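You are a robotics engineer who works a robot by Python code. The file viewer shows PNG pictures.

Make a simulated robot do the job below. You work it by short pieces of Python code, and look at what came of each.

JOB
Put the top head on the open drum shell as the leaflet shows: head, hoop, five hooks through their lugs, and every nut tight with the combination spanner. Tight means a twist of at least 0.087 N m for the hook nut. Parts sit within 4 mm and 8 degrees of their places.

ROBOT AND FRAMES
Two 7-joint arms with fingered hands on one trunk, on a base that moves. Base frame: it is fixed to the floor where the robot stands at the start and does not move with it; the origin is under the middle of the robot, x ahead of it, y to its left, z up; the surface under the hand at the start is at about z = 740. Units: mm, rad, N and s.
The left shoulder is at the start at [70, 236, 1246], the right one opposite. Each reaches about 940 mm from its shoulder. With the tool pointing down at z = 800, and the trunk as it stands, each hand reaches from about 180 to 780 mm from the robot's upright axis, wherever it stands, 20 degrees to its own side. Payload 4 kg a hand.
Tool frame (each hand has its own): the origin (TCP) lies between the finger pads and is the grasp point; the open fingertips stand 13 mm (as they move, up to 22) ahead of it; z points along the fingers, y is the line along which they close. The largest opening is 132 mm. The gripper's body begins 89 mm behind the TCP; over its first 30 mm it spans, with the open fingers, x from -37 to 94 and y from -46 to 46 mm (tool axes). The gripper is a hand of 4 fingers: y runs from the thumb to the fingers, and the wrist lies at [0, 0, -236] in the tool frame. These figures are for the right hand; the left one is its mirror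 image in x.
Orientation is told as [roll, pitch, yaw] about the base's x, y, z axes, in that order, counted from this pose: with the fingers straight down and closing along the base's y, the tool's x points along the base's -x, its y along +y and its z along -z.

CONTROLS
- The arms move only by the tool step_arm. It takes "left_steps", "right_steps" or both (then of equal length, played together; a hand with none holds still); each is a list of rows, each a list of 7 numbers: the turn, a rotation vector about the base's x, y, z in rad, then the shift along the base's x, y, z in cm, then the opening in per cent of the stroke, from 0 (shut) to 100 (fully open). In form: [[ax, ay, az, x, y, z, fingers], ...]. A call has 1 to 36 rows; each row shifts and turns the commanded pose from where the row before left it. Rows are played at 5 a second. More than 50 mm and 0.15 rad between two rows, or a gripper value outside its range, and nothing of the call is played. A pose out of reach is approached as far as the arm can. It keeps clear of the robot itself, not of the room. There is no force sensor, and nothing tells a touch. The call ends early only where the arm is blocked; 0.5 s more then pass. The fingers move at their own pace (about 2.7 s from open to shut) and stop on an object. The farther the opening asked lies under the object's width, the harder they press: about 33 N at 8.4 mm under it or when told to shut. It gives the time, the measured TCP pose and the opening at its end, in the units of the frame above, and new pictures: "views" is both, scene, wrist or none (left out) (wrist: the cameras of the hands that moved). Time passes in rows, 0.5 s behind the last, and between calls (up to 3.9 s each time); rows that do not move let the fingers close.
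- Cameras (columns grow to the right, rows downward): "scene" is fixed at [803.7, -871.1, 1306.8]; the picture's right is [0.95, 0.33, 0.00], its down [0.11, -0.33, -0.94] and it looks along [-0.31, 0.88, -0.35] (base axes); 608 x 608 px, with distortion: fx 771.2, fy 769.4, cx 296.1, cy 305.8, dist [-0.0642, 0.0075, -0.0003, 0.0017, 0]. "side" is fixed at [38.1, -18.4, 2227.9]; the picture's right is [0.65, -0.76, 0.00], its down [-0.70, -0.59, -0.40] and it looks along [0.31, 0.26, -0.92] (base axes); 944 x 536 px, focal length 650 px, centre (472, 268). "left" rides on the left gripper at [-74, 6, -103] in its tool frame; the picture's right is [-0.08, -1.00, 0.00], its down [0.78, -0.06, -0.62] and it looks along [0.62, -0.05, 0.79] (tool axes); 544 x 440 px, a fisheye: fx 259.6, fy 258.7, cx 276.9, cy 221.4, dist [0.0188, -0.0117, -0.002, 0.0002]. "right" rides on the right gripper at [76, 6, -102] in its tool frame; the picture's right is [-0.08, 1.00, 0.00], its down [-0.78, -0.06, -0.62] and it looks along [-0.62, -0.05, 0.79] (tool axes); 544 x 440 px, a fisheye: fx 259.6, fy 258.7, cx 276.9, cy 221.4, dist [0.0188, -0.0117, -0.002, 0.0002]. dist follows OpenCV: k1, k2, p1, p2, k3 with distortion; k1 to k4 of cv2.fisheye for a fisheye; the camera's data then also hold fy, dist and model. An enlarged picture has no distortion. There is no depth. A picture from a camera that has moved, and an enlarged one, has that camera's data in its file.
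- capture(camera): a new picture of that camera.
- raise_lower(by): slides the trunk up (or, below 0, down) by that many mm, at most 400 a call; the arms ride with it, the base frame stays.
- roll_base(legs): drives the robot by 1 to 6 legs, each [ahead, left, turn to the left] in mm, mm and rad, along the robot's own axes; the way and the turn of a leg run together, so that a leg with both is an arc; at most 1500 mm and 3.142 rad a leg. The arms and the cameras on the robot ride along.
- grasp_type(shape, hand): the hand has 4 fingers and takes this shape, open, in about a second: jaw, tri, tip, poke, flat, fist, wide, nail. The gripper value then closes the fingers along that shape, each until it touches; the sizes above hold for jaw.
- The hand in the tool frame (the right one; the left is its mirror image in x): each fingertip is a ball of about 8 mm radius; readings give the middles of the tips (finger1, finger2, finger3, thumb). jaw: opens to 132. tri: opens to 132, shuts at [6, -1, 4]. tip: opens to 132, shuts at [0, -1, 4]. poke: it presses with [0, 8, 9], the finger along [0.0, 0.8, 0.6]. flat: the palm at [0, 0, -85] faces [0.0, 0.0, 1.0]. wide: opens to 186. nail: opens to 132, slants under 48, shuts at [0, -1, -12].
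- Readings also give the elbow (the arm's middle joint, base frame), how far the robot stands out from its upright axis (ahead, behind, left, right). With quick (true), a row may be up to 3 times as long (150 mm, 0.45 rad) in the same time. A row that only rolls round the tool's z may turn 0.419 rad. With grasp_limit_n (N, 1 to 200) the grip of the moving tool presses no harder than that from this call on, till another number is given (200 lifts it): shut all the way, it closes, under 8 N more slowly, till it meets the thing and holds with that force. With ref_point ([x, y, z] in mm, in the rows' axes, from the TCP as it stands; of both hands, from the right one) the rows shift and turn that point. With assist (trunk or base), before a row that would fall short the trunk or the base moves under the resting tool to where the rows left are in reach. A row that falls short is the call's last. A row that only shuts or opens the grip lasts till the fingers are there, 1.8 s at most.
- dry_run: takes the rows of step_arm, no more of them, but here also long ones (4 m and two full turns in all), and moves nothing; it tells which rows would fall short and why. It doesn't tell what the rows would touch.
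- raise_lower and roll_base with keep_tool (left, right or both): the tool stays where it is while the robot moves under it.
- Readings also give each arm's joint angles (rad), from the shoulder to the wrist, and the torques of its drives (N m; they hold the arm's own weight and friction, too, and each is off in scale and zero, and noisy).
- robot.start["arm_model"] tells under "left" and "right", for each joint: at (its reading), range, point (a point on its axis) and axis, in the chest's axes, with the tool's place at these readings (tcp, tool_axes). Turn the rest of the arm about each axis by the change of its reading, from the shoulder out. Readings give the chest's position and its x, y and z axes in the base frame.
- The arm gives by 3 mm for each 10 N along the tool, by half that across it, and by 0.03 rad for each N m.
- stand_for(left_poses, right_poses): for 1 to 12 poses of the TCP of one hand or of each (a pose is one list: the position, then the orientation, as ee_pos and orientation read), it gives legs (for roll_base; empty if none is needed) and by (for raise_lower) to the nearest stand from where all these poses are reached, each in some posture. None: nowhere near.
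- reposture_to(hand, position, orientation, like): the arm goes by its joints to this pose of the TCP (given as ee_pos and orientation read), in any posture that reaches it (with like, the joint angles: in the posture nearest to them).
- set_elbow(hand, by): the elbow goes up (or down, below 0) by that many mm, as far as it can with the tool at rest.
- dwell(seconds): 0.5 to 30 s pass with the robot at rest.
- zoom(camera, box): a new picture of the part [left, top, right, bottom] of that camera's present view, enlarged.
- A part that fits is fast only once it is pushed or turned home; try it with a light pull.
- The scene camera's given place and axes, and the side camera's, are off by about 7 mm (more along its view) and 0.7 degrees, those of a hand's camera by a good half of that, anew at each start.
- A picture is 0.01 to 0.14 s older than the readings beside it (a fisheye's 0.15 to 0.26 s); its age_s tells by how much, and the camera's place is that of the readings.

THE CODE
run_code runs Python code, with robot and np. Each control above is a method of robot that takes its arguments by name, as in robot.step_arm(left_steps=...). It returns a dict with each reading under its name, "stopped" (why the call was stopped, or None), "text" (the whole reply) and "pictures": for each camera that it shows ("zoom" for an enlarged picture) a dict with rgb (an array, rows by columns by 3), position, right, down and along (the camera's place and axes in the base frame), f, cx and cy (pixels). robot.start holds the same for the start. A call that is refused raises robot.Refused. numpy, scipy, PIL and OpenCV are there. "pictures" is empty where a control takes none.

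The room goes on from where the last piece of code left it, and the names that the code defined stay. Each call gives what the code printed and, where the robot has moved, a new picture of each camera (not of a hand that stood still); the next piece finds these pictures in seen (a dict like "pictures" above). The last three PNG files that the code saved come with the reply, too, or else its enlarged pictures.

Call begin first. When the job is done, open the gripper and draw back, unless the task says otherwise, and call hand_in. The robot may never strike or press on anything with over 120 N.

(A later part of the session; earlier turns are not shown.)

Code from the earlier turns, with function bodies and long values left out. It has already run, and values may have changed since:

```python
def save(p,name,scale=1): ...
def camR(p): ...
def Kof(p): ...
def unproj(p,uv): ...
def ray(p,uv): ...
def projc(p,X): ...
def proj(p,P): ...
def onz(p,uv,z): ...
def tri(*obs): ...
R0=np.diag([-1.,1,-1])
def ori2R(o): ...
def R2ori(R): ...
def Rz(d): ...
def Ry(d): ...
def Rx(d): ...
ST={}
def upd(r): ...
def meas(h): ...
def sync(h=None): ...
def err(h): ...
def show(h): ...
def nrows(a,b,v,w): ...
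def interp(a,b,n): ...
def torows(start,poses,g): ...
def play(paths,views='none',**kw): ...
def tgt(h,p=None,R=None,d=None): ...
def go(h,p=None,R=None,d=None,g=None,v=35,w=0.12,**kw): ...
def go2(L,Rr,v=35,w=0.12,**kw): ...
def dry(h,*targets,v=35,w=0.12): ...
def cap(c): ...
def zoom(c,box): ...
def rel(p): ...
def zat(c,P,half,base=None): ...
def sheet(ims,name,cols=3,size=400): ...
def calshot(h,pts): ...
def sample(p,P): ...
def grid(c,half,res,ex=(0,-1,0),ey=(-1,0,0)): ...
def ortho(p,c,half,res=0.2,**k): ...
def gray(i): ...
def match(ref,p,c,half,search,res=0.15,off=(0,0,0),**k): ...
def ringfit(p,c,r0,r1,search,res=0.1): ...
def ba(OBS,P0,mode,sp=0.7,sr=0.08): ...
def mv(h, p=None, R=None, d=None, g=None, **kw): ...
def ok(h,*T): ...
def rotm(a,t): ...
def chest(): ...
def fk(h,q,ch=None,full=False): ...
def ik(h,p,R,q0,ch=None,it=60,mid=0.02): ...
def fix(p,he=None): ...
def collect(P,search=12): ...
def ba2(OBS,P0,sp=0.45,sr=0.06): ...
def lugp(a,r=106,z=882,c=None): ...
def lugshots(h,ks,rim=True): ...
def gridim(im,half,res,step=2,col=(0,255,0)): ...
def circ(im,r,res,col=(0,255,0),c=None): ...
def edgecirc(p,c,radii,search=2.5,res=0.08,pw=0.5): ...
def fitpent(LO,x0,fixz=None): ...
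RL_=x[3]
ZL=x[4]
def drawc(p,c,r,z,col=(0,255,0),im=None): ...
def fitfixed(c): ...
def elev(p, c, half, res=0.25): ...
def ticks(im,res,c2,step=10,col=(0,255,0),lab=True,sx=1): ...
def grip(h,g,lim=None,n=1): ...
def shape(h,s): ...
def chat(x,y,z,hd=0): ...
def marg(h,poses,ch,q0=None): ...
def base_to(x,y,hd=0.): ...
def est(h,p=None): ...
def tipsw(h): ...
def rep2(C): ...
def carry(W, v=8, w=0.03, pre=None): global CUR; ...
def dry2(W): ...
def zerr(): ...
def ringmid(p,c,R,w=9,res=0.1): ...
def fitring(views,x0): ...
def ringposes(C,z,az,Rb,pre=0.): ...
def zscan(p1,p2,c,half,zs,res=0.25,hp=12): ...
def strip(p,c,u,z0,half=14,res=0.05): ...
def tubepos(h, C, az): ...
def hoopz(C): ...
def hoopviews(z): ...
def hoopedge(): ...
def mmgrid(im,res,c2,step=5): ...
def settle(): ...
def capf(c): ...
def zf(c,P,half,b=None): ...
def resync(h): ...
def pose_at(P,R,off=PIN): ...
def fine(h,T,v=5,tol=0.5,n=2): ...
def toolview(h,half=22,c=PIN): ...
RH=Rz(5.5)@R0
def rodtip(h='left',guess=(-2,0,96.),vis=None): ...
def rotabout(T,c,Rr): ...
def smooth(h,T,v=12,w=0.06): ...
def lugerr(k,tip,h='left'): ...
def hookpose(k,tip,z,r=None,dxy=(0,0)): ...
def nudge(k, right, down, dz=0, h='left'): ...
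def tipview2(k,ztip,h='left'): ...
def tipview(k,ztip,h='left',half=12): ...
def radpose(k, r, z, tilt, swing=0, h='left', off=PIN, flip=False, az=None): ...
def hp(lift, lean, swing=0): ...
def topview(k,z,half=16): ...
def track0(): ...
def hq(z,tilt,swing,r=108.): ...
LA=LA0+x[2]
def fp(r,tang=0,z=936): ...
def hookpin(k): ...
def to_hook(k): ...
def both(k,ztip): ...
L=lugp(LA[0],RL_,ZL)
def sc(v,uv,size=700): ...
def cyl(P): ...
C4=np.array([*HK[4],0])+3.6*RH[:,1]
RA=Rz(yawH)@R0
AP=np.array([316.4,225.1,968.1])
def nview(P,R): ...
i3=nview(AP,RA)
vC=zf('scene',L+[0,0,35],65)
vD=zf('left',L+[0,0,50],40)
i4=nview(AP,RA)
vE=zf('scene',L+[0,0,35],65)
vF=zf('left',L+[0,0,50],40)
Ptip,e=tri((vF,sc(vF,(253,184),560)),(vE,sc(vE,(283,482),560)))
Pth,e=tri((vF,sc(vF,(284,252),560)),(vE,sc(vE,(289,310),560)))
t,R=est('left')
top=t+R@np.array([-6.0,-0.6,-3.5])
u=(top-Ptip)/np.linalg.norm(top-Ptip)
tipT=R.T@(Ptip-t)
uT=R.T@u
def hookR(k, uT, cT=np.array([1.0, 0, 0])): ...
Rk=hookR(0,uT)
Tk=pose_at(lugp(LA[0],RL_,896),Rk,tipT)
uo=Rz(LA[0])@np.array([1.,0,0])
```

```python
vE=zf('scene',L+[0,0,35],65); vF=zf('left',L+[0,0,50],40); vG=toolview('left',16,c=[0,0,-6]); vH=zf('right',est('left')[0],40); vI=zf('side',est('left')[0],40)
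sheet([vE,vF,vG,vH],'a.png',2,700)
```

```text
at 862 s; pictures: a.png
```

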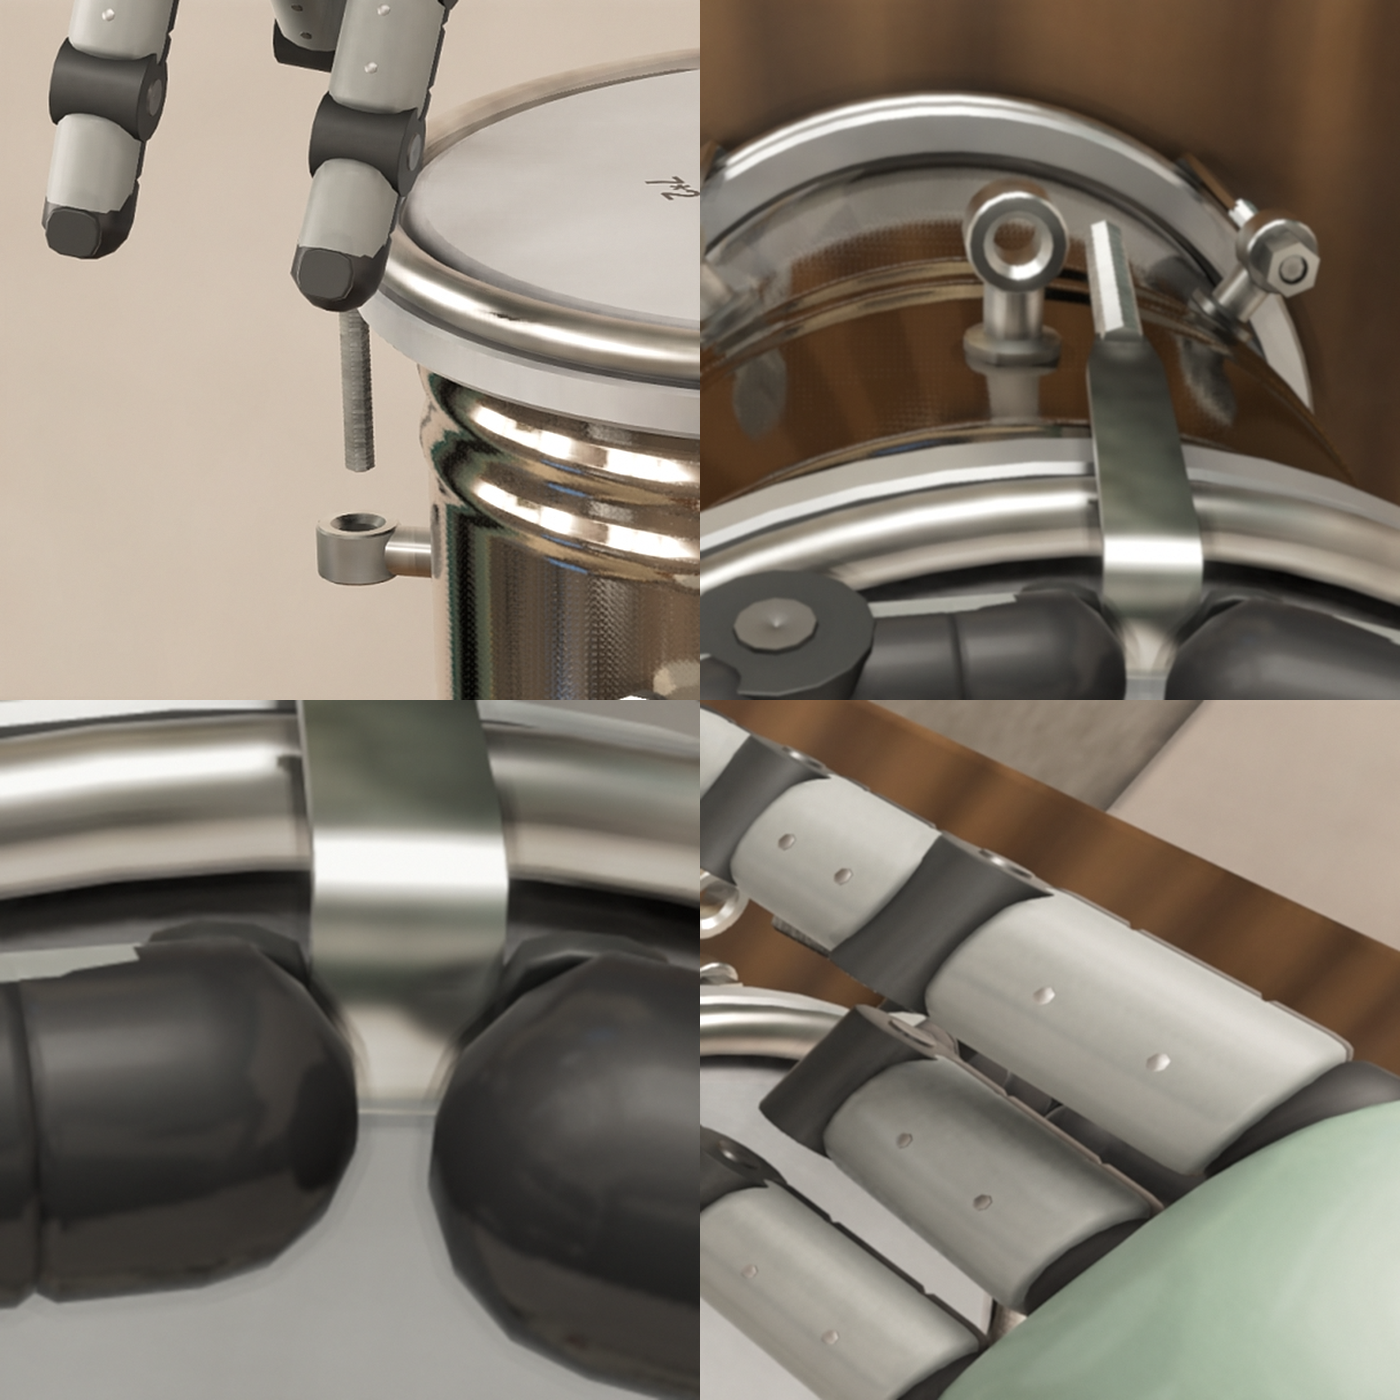

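```python
def hookfit(Ptip):
    t,R=est('left'); top=t+R@np.array([-6.0,-0.6,-3.5]); u=(top-Ptip)/np.linalg.norm(top-Ptip); print('len',np.linalg.norm(top-Ptip),'u',u)
    return R.T@(Ptip-t),R.T@u
Ptip,e=tri((vF,sc(vF,(404,234))),(vE,sc(vE,(360,466)))); print('tip',Ptip,e,cyl(Ptip))
tipT,uT=hookfit(Ptip); print(tipT,uT)
Rk=hookR(0,uT); print(np.degrees(R2ori(Rk)))
resync('left')
smooth('left',pose_at(lugp(LA[0],RL_+0.3,895),Rk,tipT),v=2,w=0.035); print(ST['left_grip_width'])
both(0,895)
```

```text
tip [305.622 233.086 896.551] [0.74, 0.74] [110.983 179.664 896.551]
len 92.75050016589188 u [ 0.063 -0.124  0.99 ]
[ 1.721  2.839 88.865] [-0.083 -0.037 -0.996]
[  -2.132   -4.775 -173.951]
2.5
lug-model [ 0.   -0.08  0.  ] w 2.5 ball r,z 100.93286850978112 980.9119453850037
[316.744 220.675 985.393]
at 864 s; pictures: scene, left, side, a.png
```

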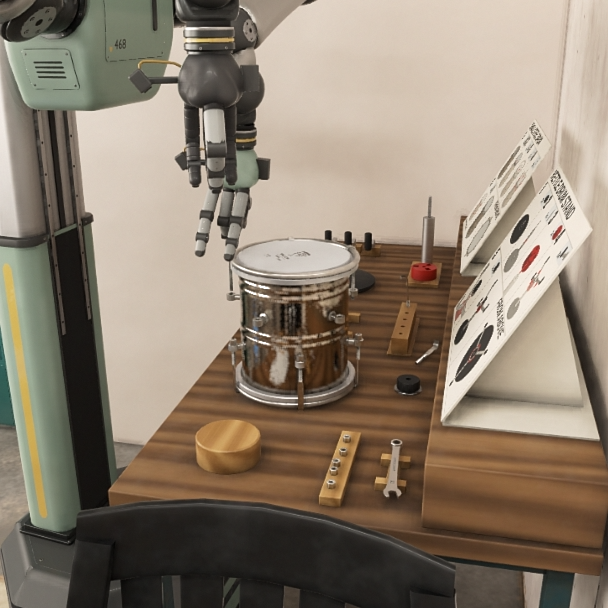

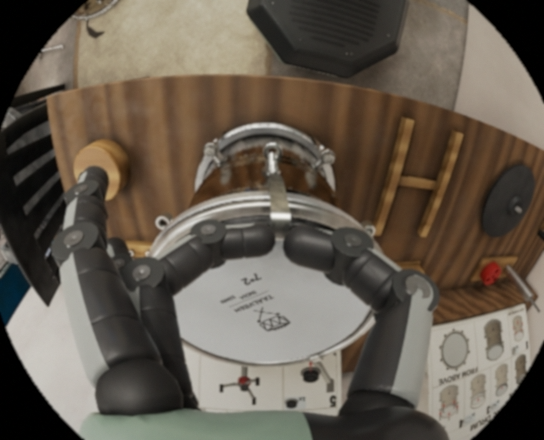

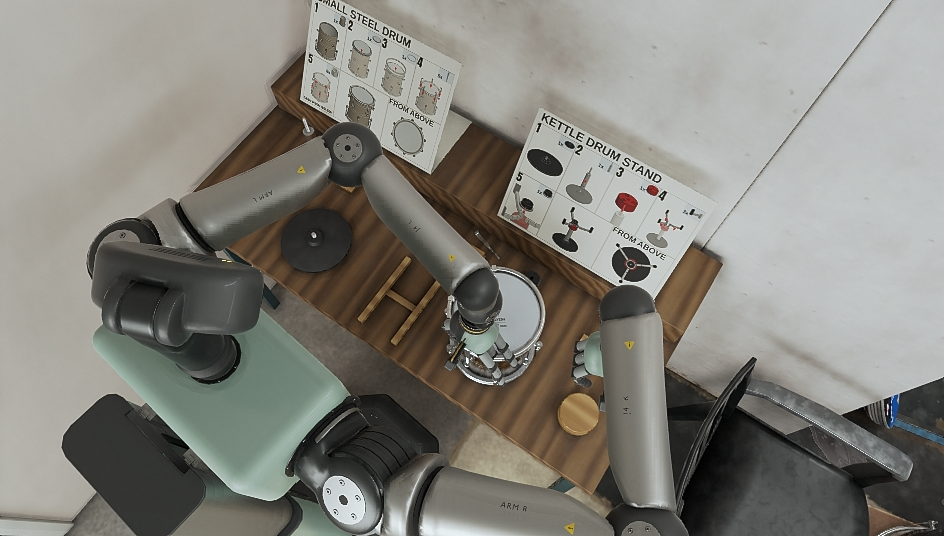

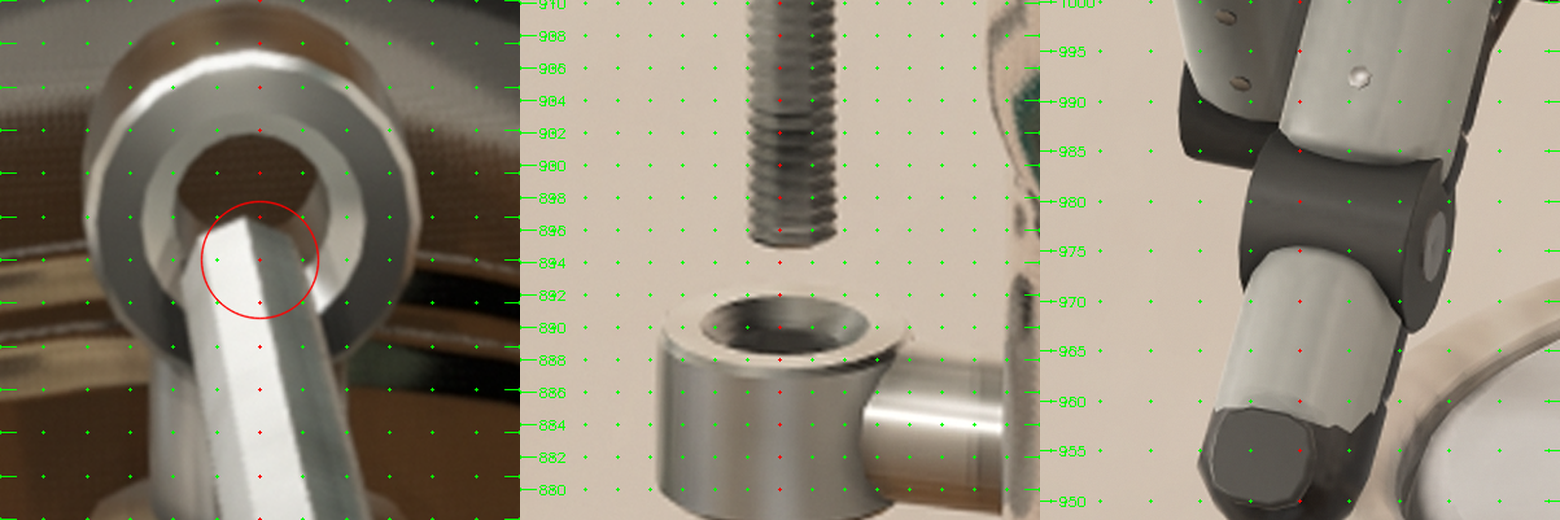

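```python
nudge(0,0.5,-0.5); go('left',d=[0,0,-5],v=1.5)
im1=tipview(0,890)
go('left',d=[0,0,-5],v=1.2)
im2=tipview(0,889); vE=zf('scene',L+[0,0,10],30); vG=toolview('left',16,c=[0,0,-6])
sheet([im1,im2,vE,vG],'a.png',4,450); print(est('left')[0])
```

```text
lug-model [0.32 0.8  0.  ] w 2.5 ball r,z 101.43120017874212 975.8441705451262
lug-model [0.32 0.32 0.  ] w 2.5 ball r,z 100.86307745702717 969.2941705451262
[316.698 221.68  973.775]
at 868 s; pictures: scene, left, side, a.png
```

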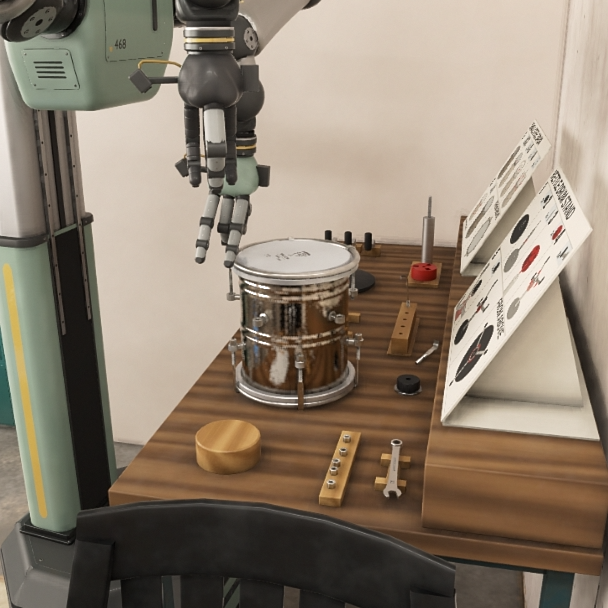

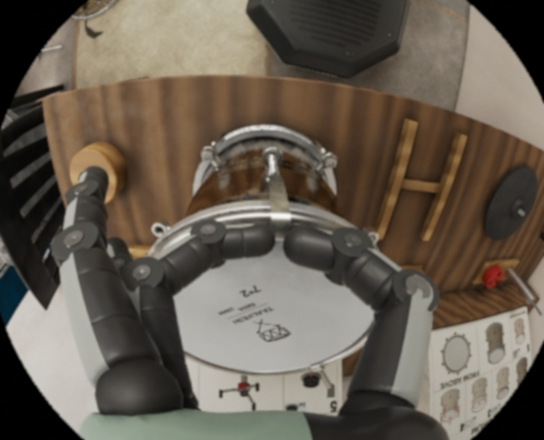

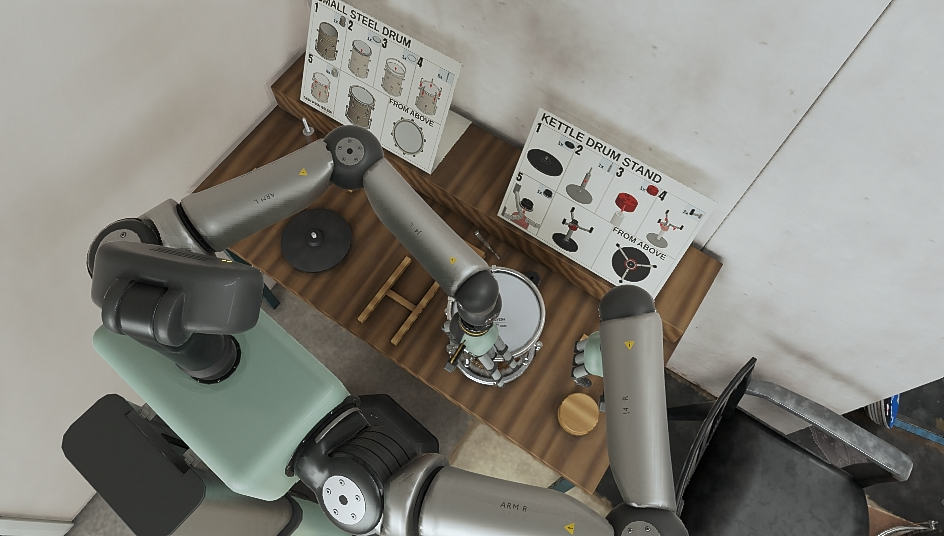

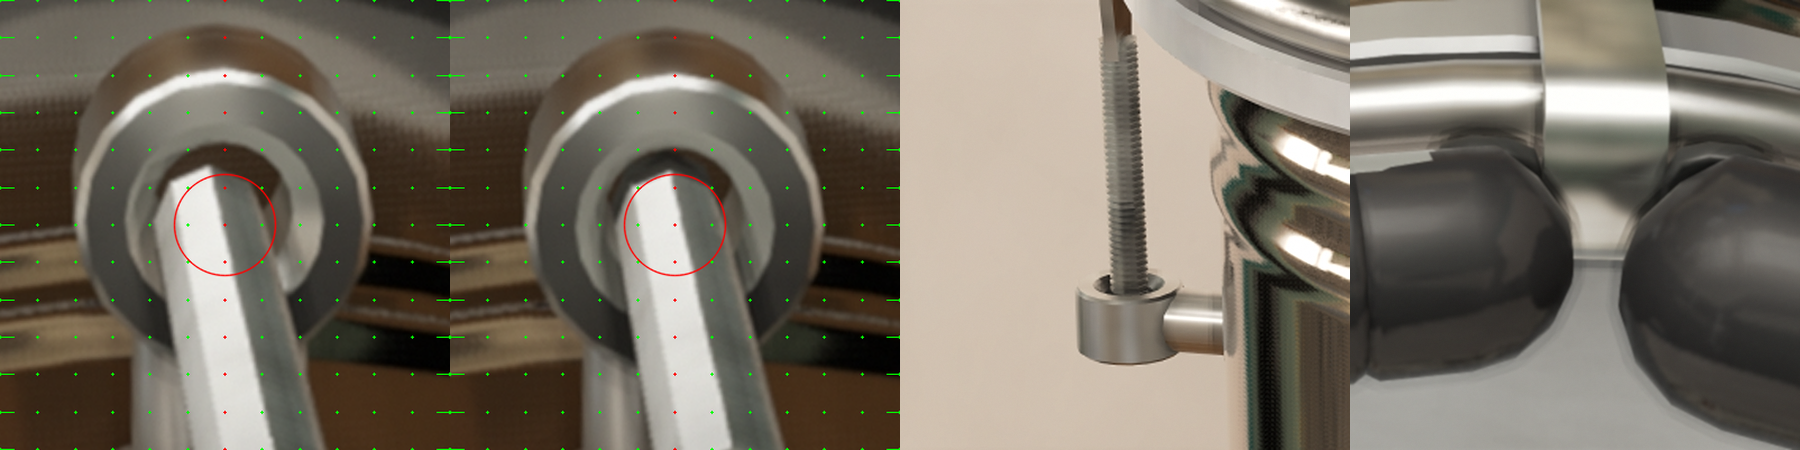

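```python
go('left',d=-uo*0.8+[0,0,-7.5],v=1.5); settle(); print(est('left')[0])
vE0=zf('scene',L+[0,0,0],25)
grip('left',13,n=2)
go('left',d=[0,0,25],v=6)
vE=zf('scene',L+[0,0,35],65); vF=zf('left',L+[0,0,50],40)
sheet([vE0,vE,vF],'a.png',3,560)
```

```text
[316.694 221.125 967.343]
at 873 s; pictures: scene, left, side, a.png
```

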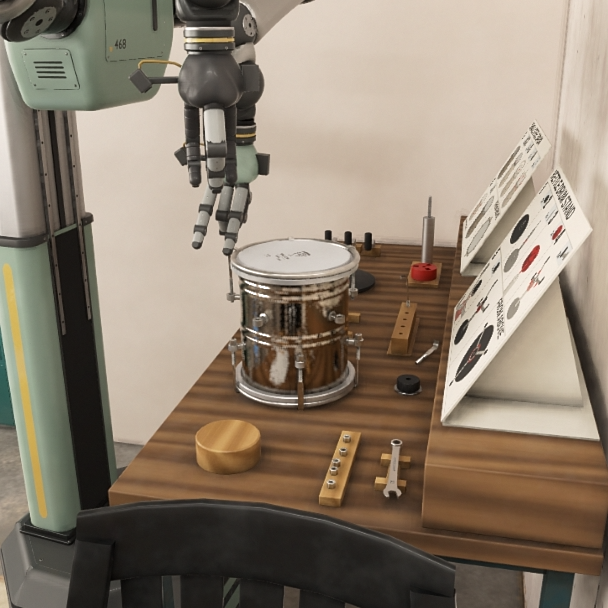

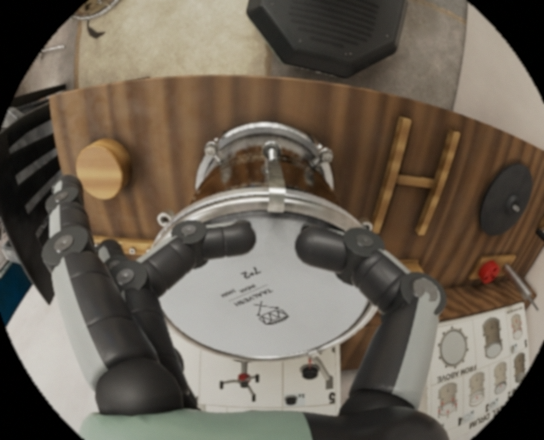

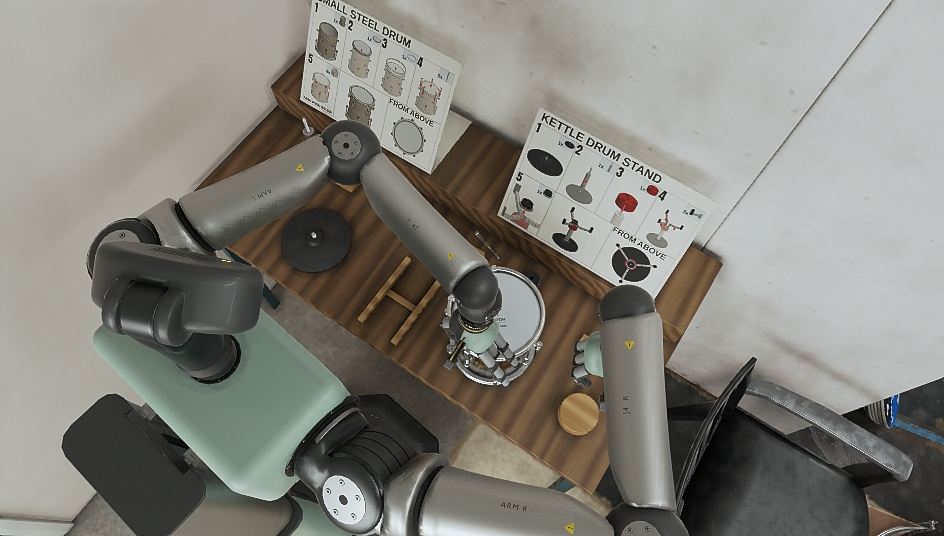

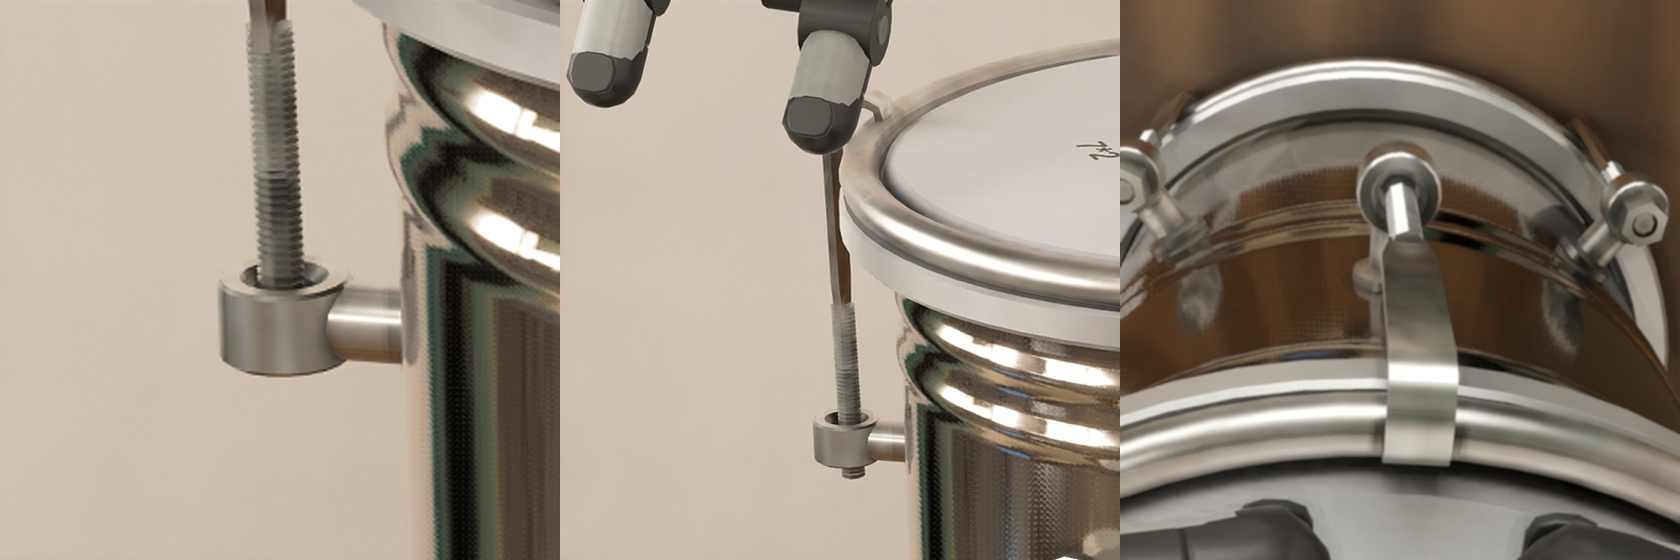

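```python
go('left',d=[0,0,45],v=15)
c0=lugp(LA[0],102,963)
v1=zf('scene',c0,16); v2=zf('left',c0,16); w=Rz(LA[0])@np.array([0,1.,0])
v3=zf('scene',L+[0,0,-8],16)
c3=lugp(LA[3],102,963); v4=zf('scene',c3,16); v5=zf('scene',lugp(LA[3],RL_,881),16)
sheet([ticks(elev(v1,c0,14,0.05),0.05,963,2),ticks(ortho(v2,lugp(LA[0],102,966),14,0.05,ex=-w,ey=-uo),0.05,0,2,lab=False),ticks(elev(v3,L+[0,0,-8],14,0.05),0.05,ZL-8,2),ticks(elev(v4,c3,14,0.05),0.05,963,2),v5,topview(4,966)],'a.png',3,560)
```

```text
at 875 s; pictures: scene, left, side, a.png
```

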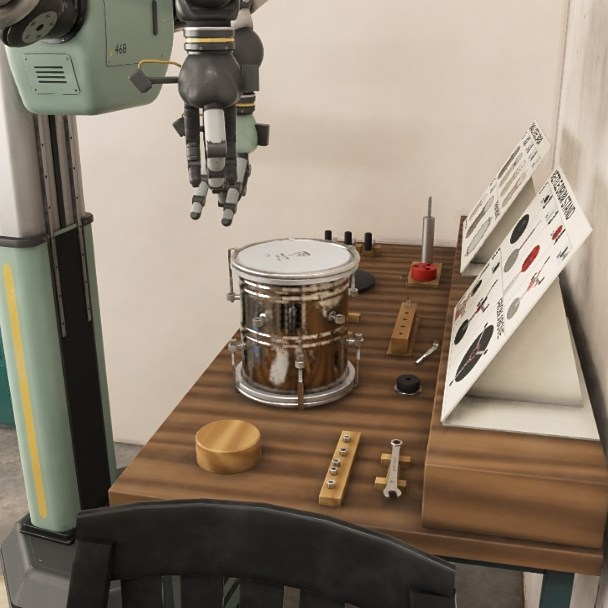

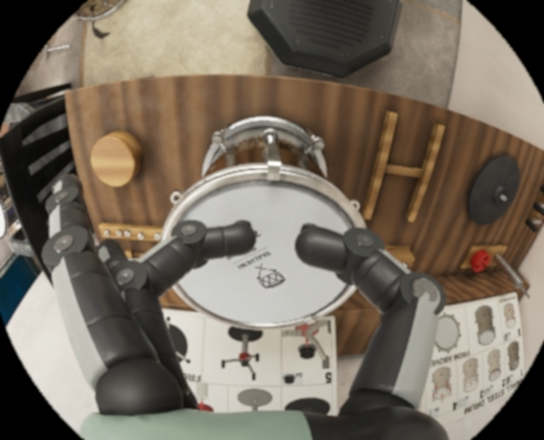

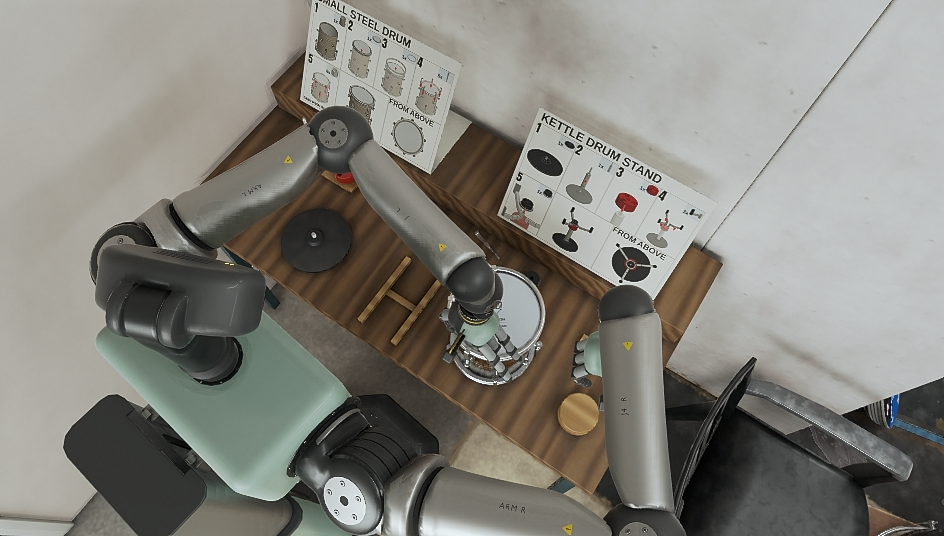

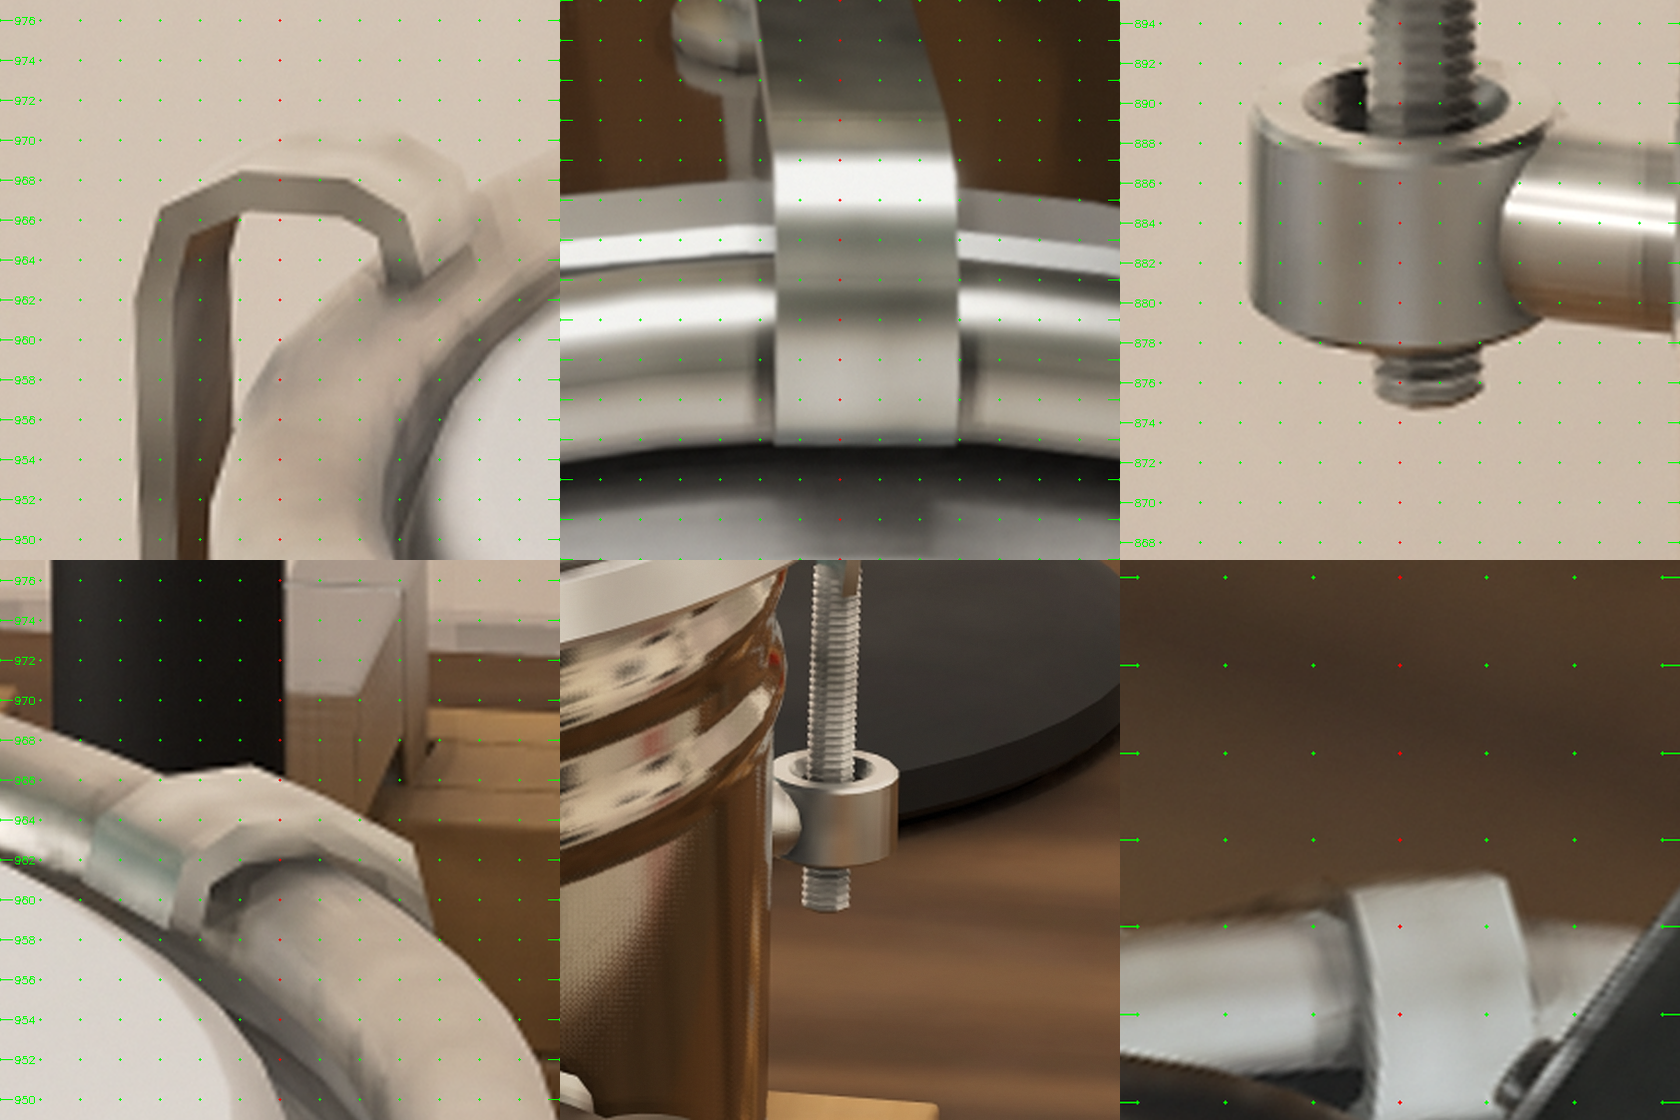

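```python
shape('left','tip'); grip('left',0,lim=3,n=2)
def pushpose(k,r,z=959,dt=0.):
    R=Rz(LA[k])@R0; return pose_at(lugp(LA[k],r,z)+dt*(Rz(LA[k])@np.array([0,1.,0])),R,np.array([0,-0.6,4.5]))
mv('left',*pushpose(0,125,1020)); resync('left'); go('left',*pushpose(0,125,975),v=15)
print(fine('left',pushpose(0,122,dt=-0.5),v=6))
go('left',*pushpose(0,112.6),v=1.5); settle(); print(cyl(est('left')[0]))
v0=toolview('left',25)
go('left',*pushpose(0,122),v=4); go('left',*pushpose(0,122,1030),v=20)
v1=zf('scene',c0,16); v2=zf('left',c0,16); v3=zf('scene',L+[0,0,-8],16)
sheet([v0,ticks(elev(v1,c0,14,0.05),0.05,963,2),ticks(ortho(v2,lugp(LA[0],102,966),14,0.05,ex=-w,ey=-uo),0.05,0,2,lab=False),ticks(elev(v3,L+[0,0,-8],14,0.05),0.05,ZL-8,2)],'a.png',4,450)
```

```text
[-0.166 -0.011 -0.365]
[113.04  185.465 963.235]
at 890 s; pictures: scene, left, side, a.png
```

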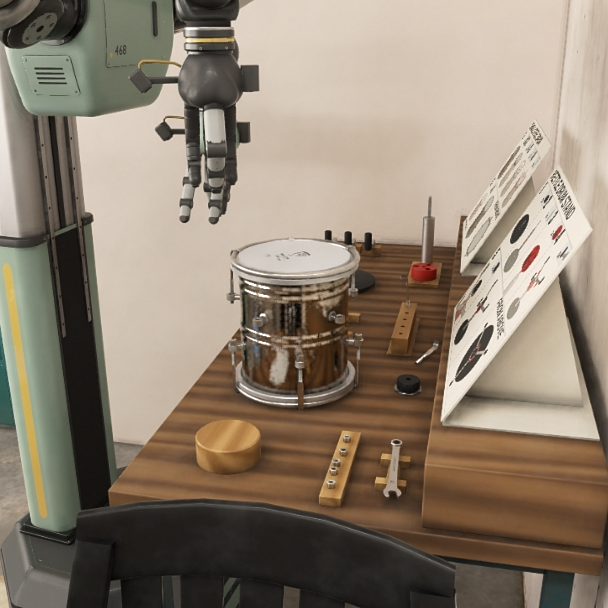

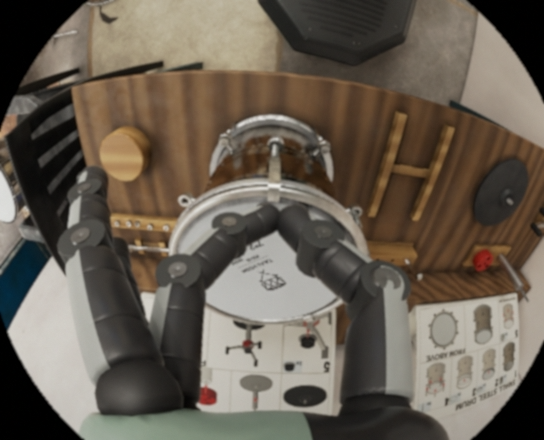

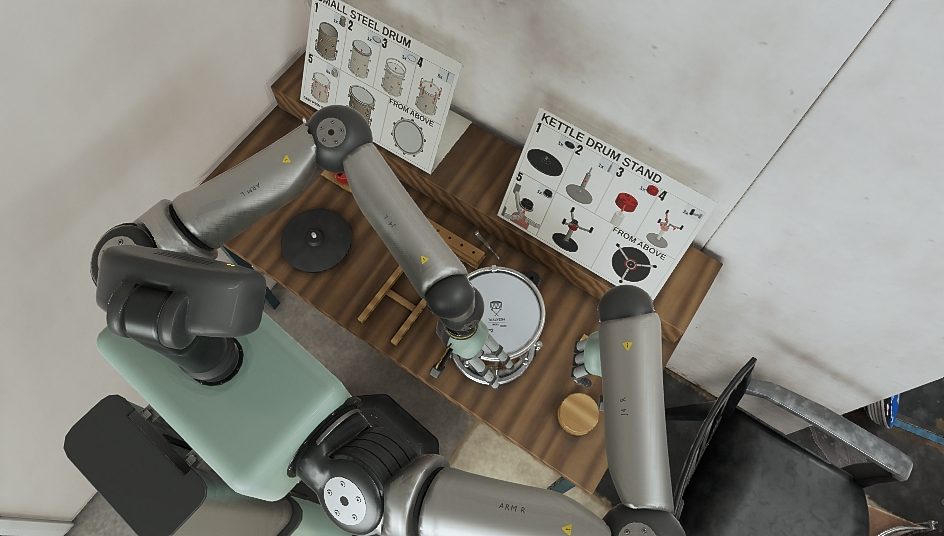

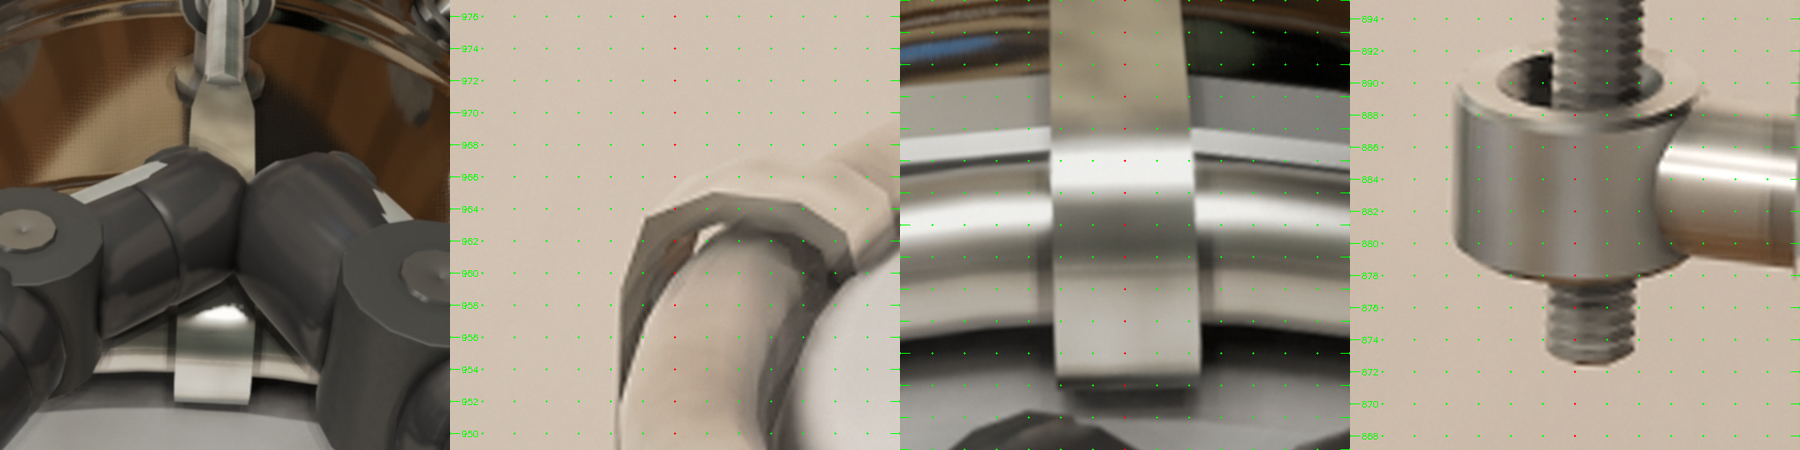

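```python
mv('right',[250,-150,1150])
go('left',[420,400,1080],Rz(90)@R0,v=45,w=0.14); go('left',[C4[0],C4[1],980],RH,v=45,w=0.14)
shape('left','nail'); grip('left',15,n=2)
mv('left',[C4[0],C4[1],880],RH); resync('left')
print(fine('left',(np.array([C4[0],C4[1],850.]),RH),v=8))
P=np.array([C4[0],C4[1],838.])
v=zf('left',P,22); im=ticks(ortho(v,P,14,0.07,ex=-RH[:,1],ey=RH[:,0]),0.07,0,2,lab=False)
v2=zf('scene',P+[0,0,10],30)
sheet([im,ticks(elev(v2,P+[0,0,10],25,0.1),0.1,848,5)],'a.png',2,520)
tip0=np.array([-6,-0.6,89.]); u0=np.array([0,0,-1.])
T1=pose_at(lugp(LA[1],112,1000),hookR(1,u0),tip0); T2=pose_at(lugp(LA[1],RL_,875),hookR(1,u0),tip0)
print(ok('left',tgt('left',d=[0,0,240]),([420,380,1090],Rz(100)@R0),([380,230,1090],Rz(190)@R0),T1,T2))
```

```text
[1.266 0.265 0.109]
left hand would fall short: row 4, 5 (row 4: joint 2, 5 at its end (1 is at the shoulder); short by 36.0 mm and 0.401 rad; no clear posture reaches the last pose from here; it does with the base -71.0 mm ahead and -71.0 to the left; it does with the tool turned by [-0.227, -0.14, 0.0] rad about the base axes; with assist the robot looks for a place from which the rows are in reach)
left fingertips at the last pose, as now bent (base frame): [[493.0, 89.0, 976.0], [415.0, 129.0, 975.0], [500.0, 134.0, 973.0], [378.0, 137.0, 977.0]]
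False
at 906 s; pictures: scene, right, left, side, a.png
```

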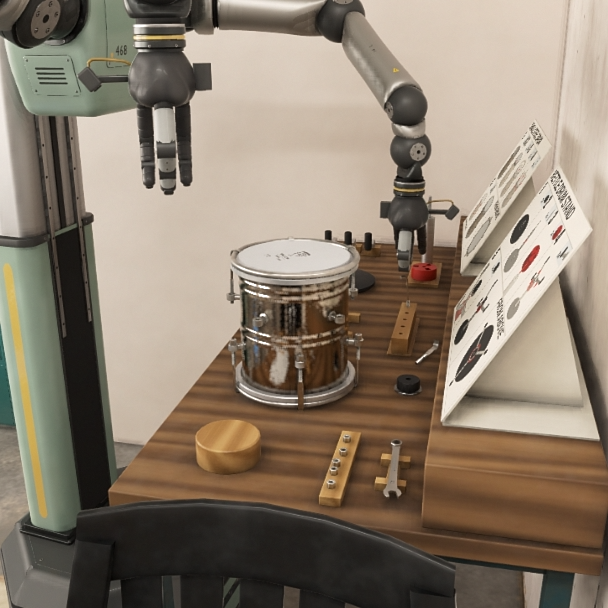

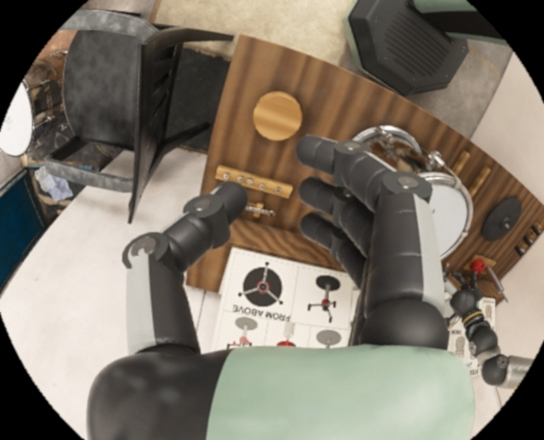

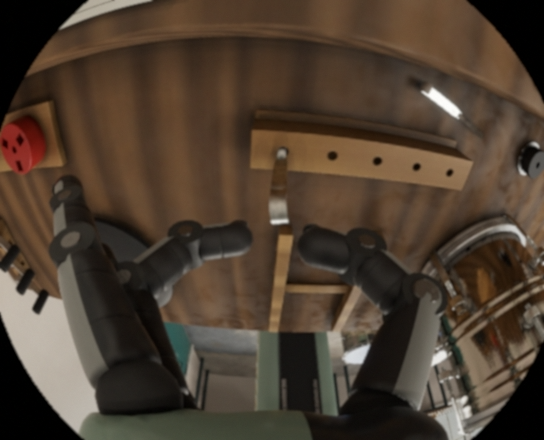

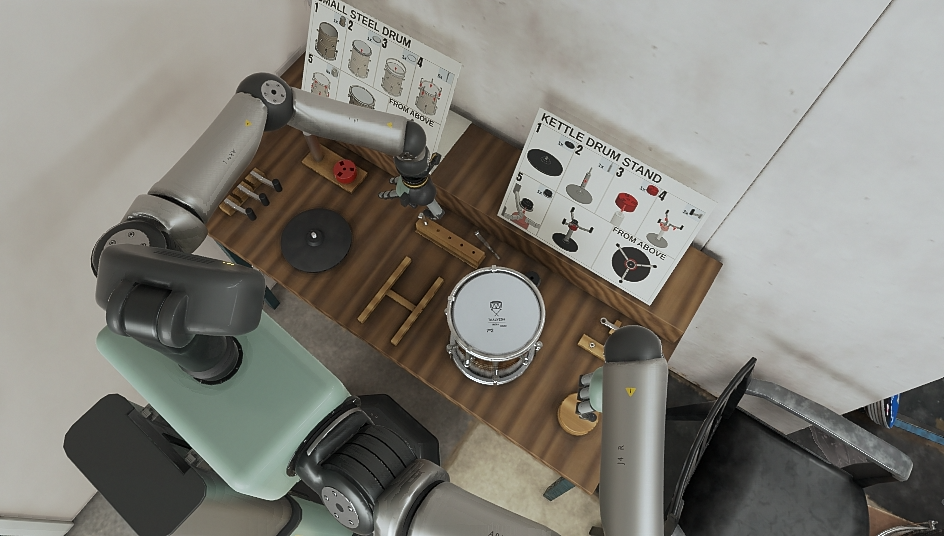

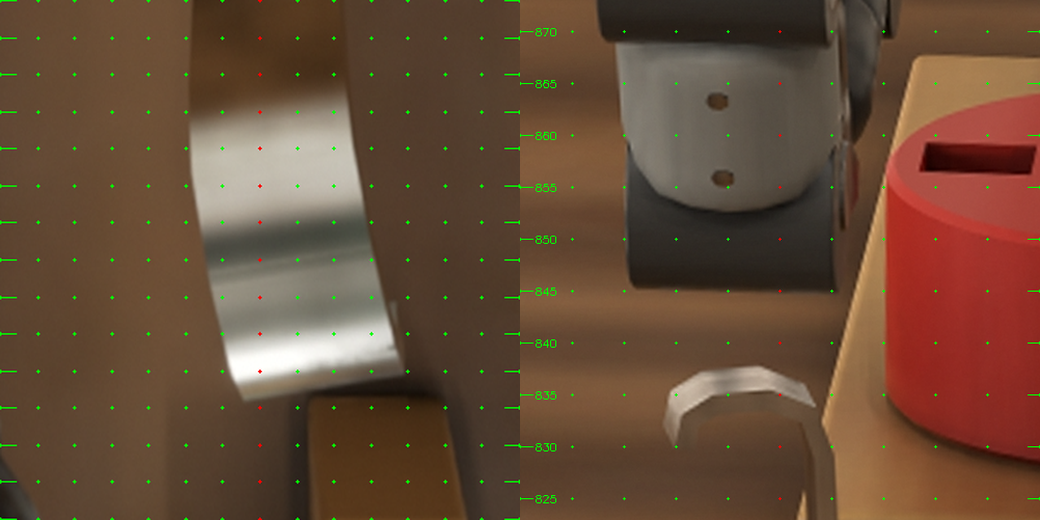

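```python
print(ST['chest position'],ST['left_joint angles'],ST.get('robot extent'),[k for k in ST if 'out' in k or 'ext' in k])
RH4=Rz(15.5)@R0
path=[(np.array([533,557,832.]),RH4),(np.array([533,557,1080.]),RH4),(np.array([420,380,1085.]),Rz(100)@R0),(np.array([380,230,1085.]),Rz(190)@R0),pose_at(lugp(LA[1],112,990),hookR(1,u0),tip0),T2]
q0=ST['left_joint angles']
for bx in (-55,-110,-160):
    for z in (1346,1420):
        print(bx,z,[round(marg('left',path,chat(bx,by,z),q0),2) for by in (100,150,200,250,300,371)])
```

```text
[-51.6, 373.6, 1350.9] [1.545, 0.384, -2.194, 1.29, -0.941, 0.14, -2.079] None ['stands out', "right joints allow a turn about the tool's z of", "left joints allow a turn about the tool's z of", 'right hand out of reach, approached as far as the arm can']
-55 1346 [np.float64(0.01), np.float64(-0.04), np.float64(-0.05), np.float64(-0.01), np.float64(0.04), np.float64(-1.31)]
-55 1420 [np.float64(0.05), np.float64(0.02), np.float64(0.02), np.float64(0.04), np.float64(0.09), np.float64(-1.7)]
-110 1346 [np.float64(0.16), np.float64(0.15), np.float64(0.15), np.float64(0.14), np.float64(0.04), np.float64(-2.72)]
-110 1420 [np.float64(-13.83), np.float64(0.01), np.float64(0.16), np.float64(0.14), np.float64(-0.06), np.float64(-2.5)]
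-160 1346 [np.float64(-2.73), np.float64(-1.7), np.float64(-0.74), np.float64(-0.06), np.float64(-0.93), np.float64(-2.94)]
-160 1420 [np.float64(-2.63), np.float64(-2.75), np.float64(-2.81), np.float64(-8.05), np.float64(-3.1), np.float64(-20.2)]
at 906 s; pictures: none, as the robot has not moved
```

```python
go('left',d=[0,0,170],v=40)
base_to(-110,250)
C4n=C4+1.3*RH[:,0]-0.9*RH[:,1]
print(ok('left',([C4n[0],C4n[1],1020],RH4),*path))
mv('left',[C4n[0],C4n[1],1020],RH4); mv('left',[C4n[0],C4n[1],880],RH4); resync('left')
print(fine('left',(np.array([C4n[0],C4n[1],850.]),RH4),v=8))
P=np.array([C4n[0],C4n[1],838.])
v=zf('left',P,22); im=ticks(ortho(v,P,14,0.07,ex=-RH4[:,1],ey=RH4[:,0]),0.07,0,2,lab=False)
v2=zf('scene',P+[0,0,10],30)
sheet([im,ticks(elev(v2,P+[0,0,10],25,0.1),0.1,848,5)],'a.png',2,520)
```

```text
base None [-113.1, 250.4, -0.001] [-106.4, 248.6, 1349.2]
True
[ 0.448  0.666 -0.399]
at 917 s; pictures: scene, right, left, side, a.png
```

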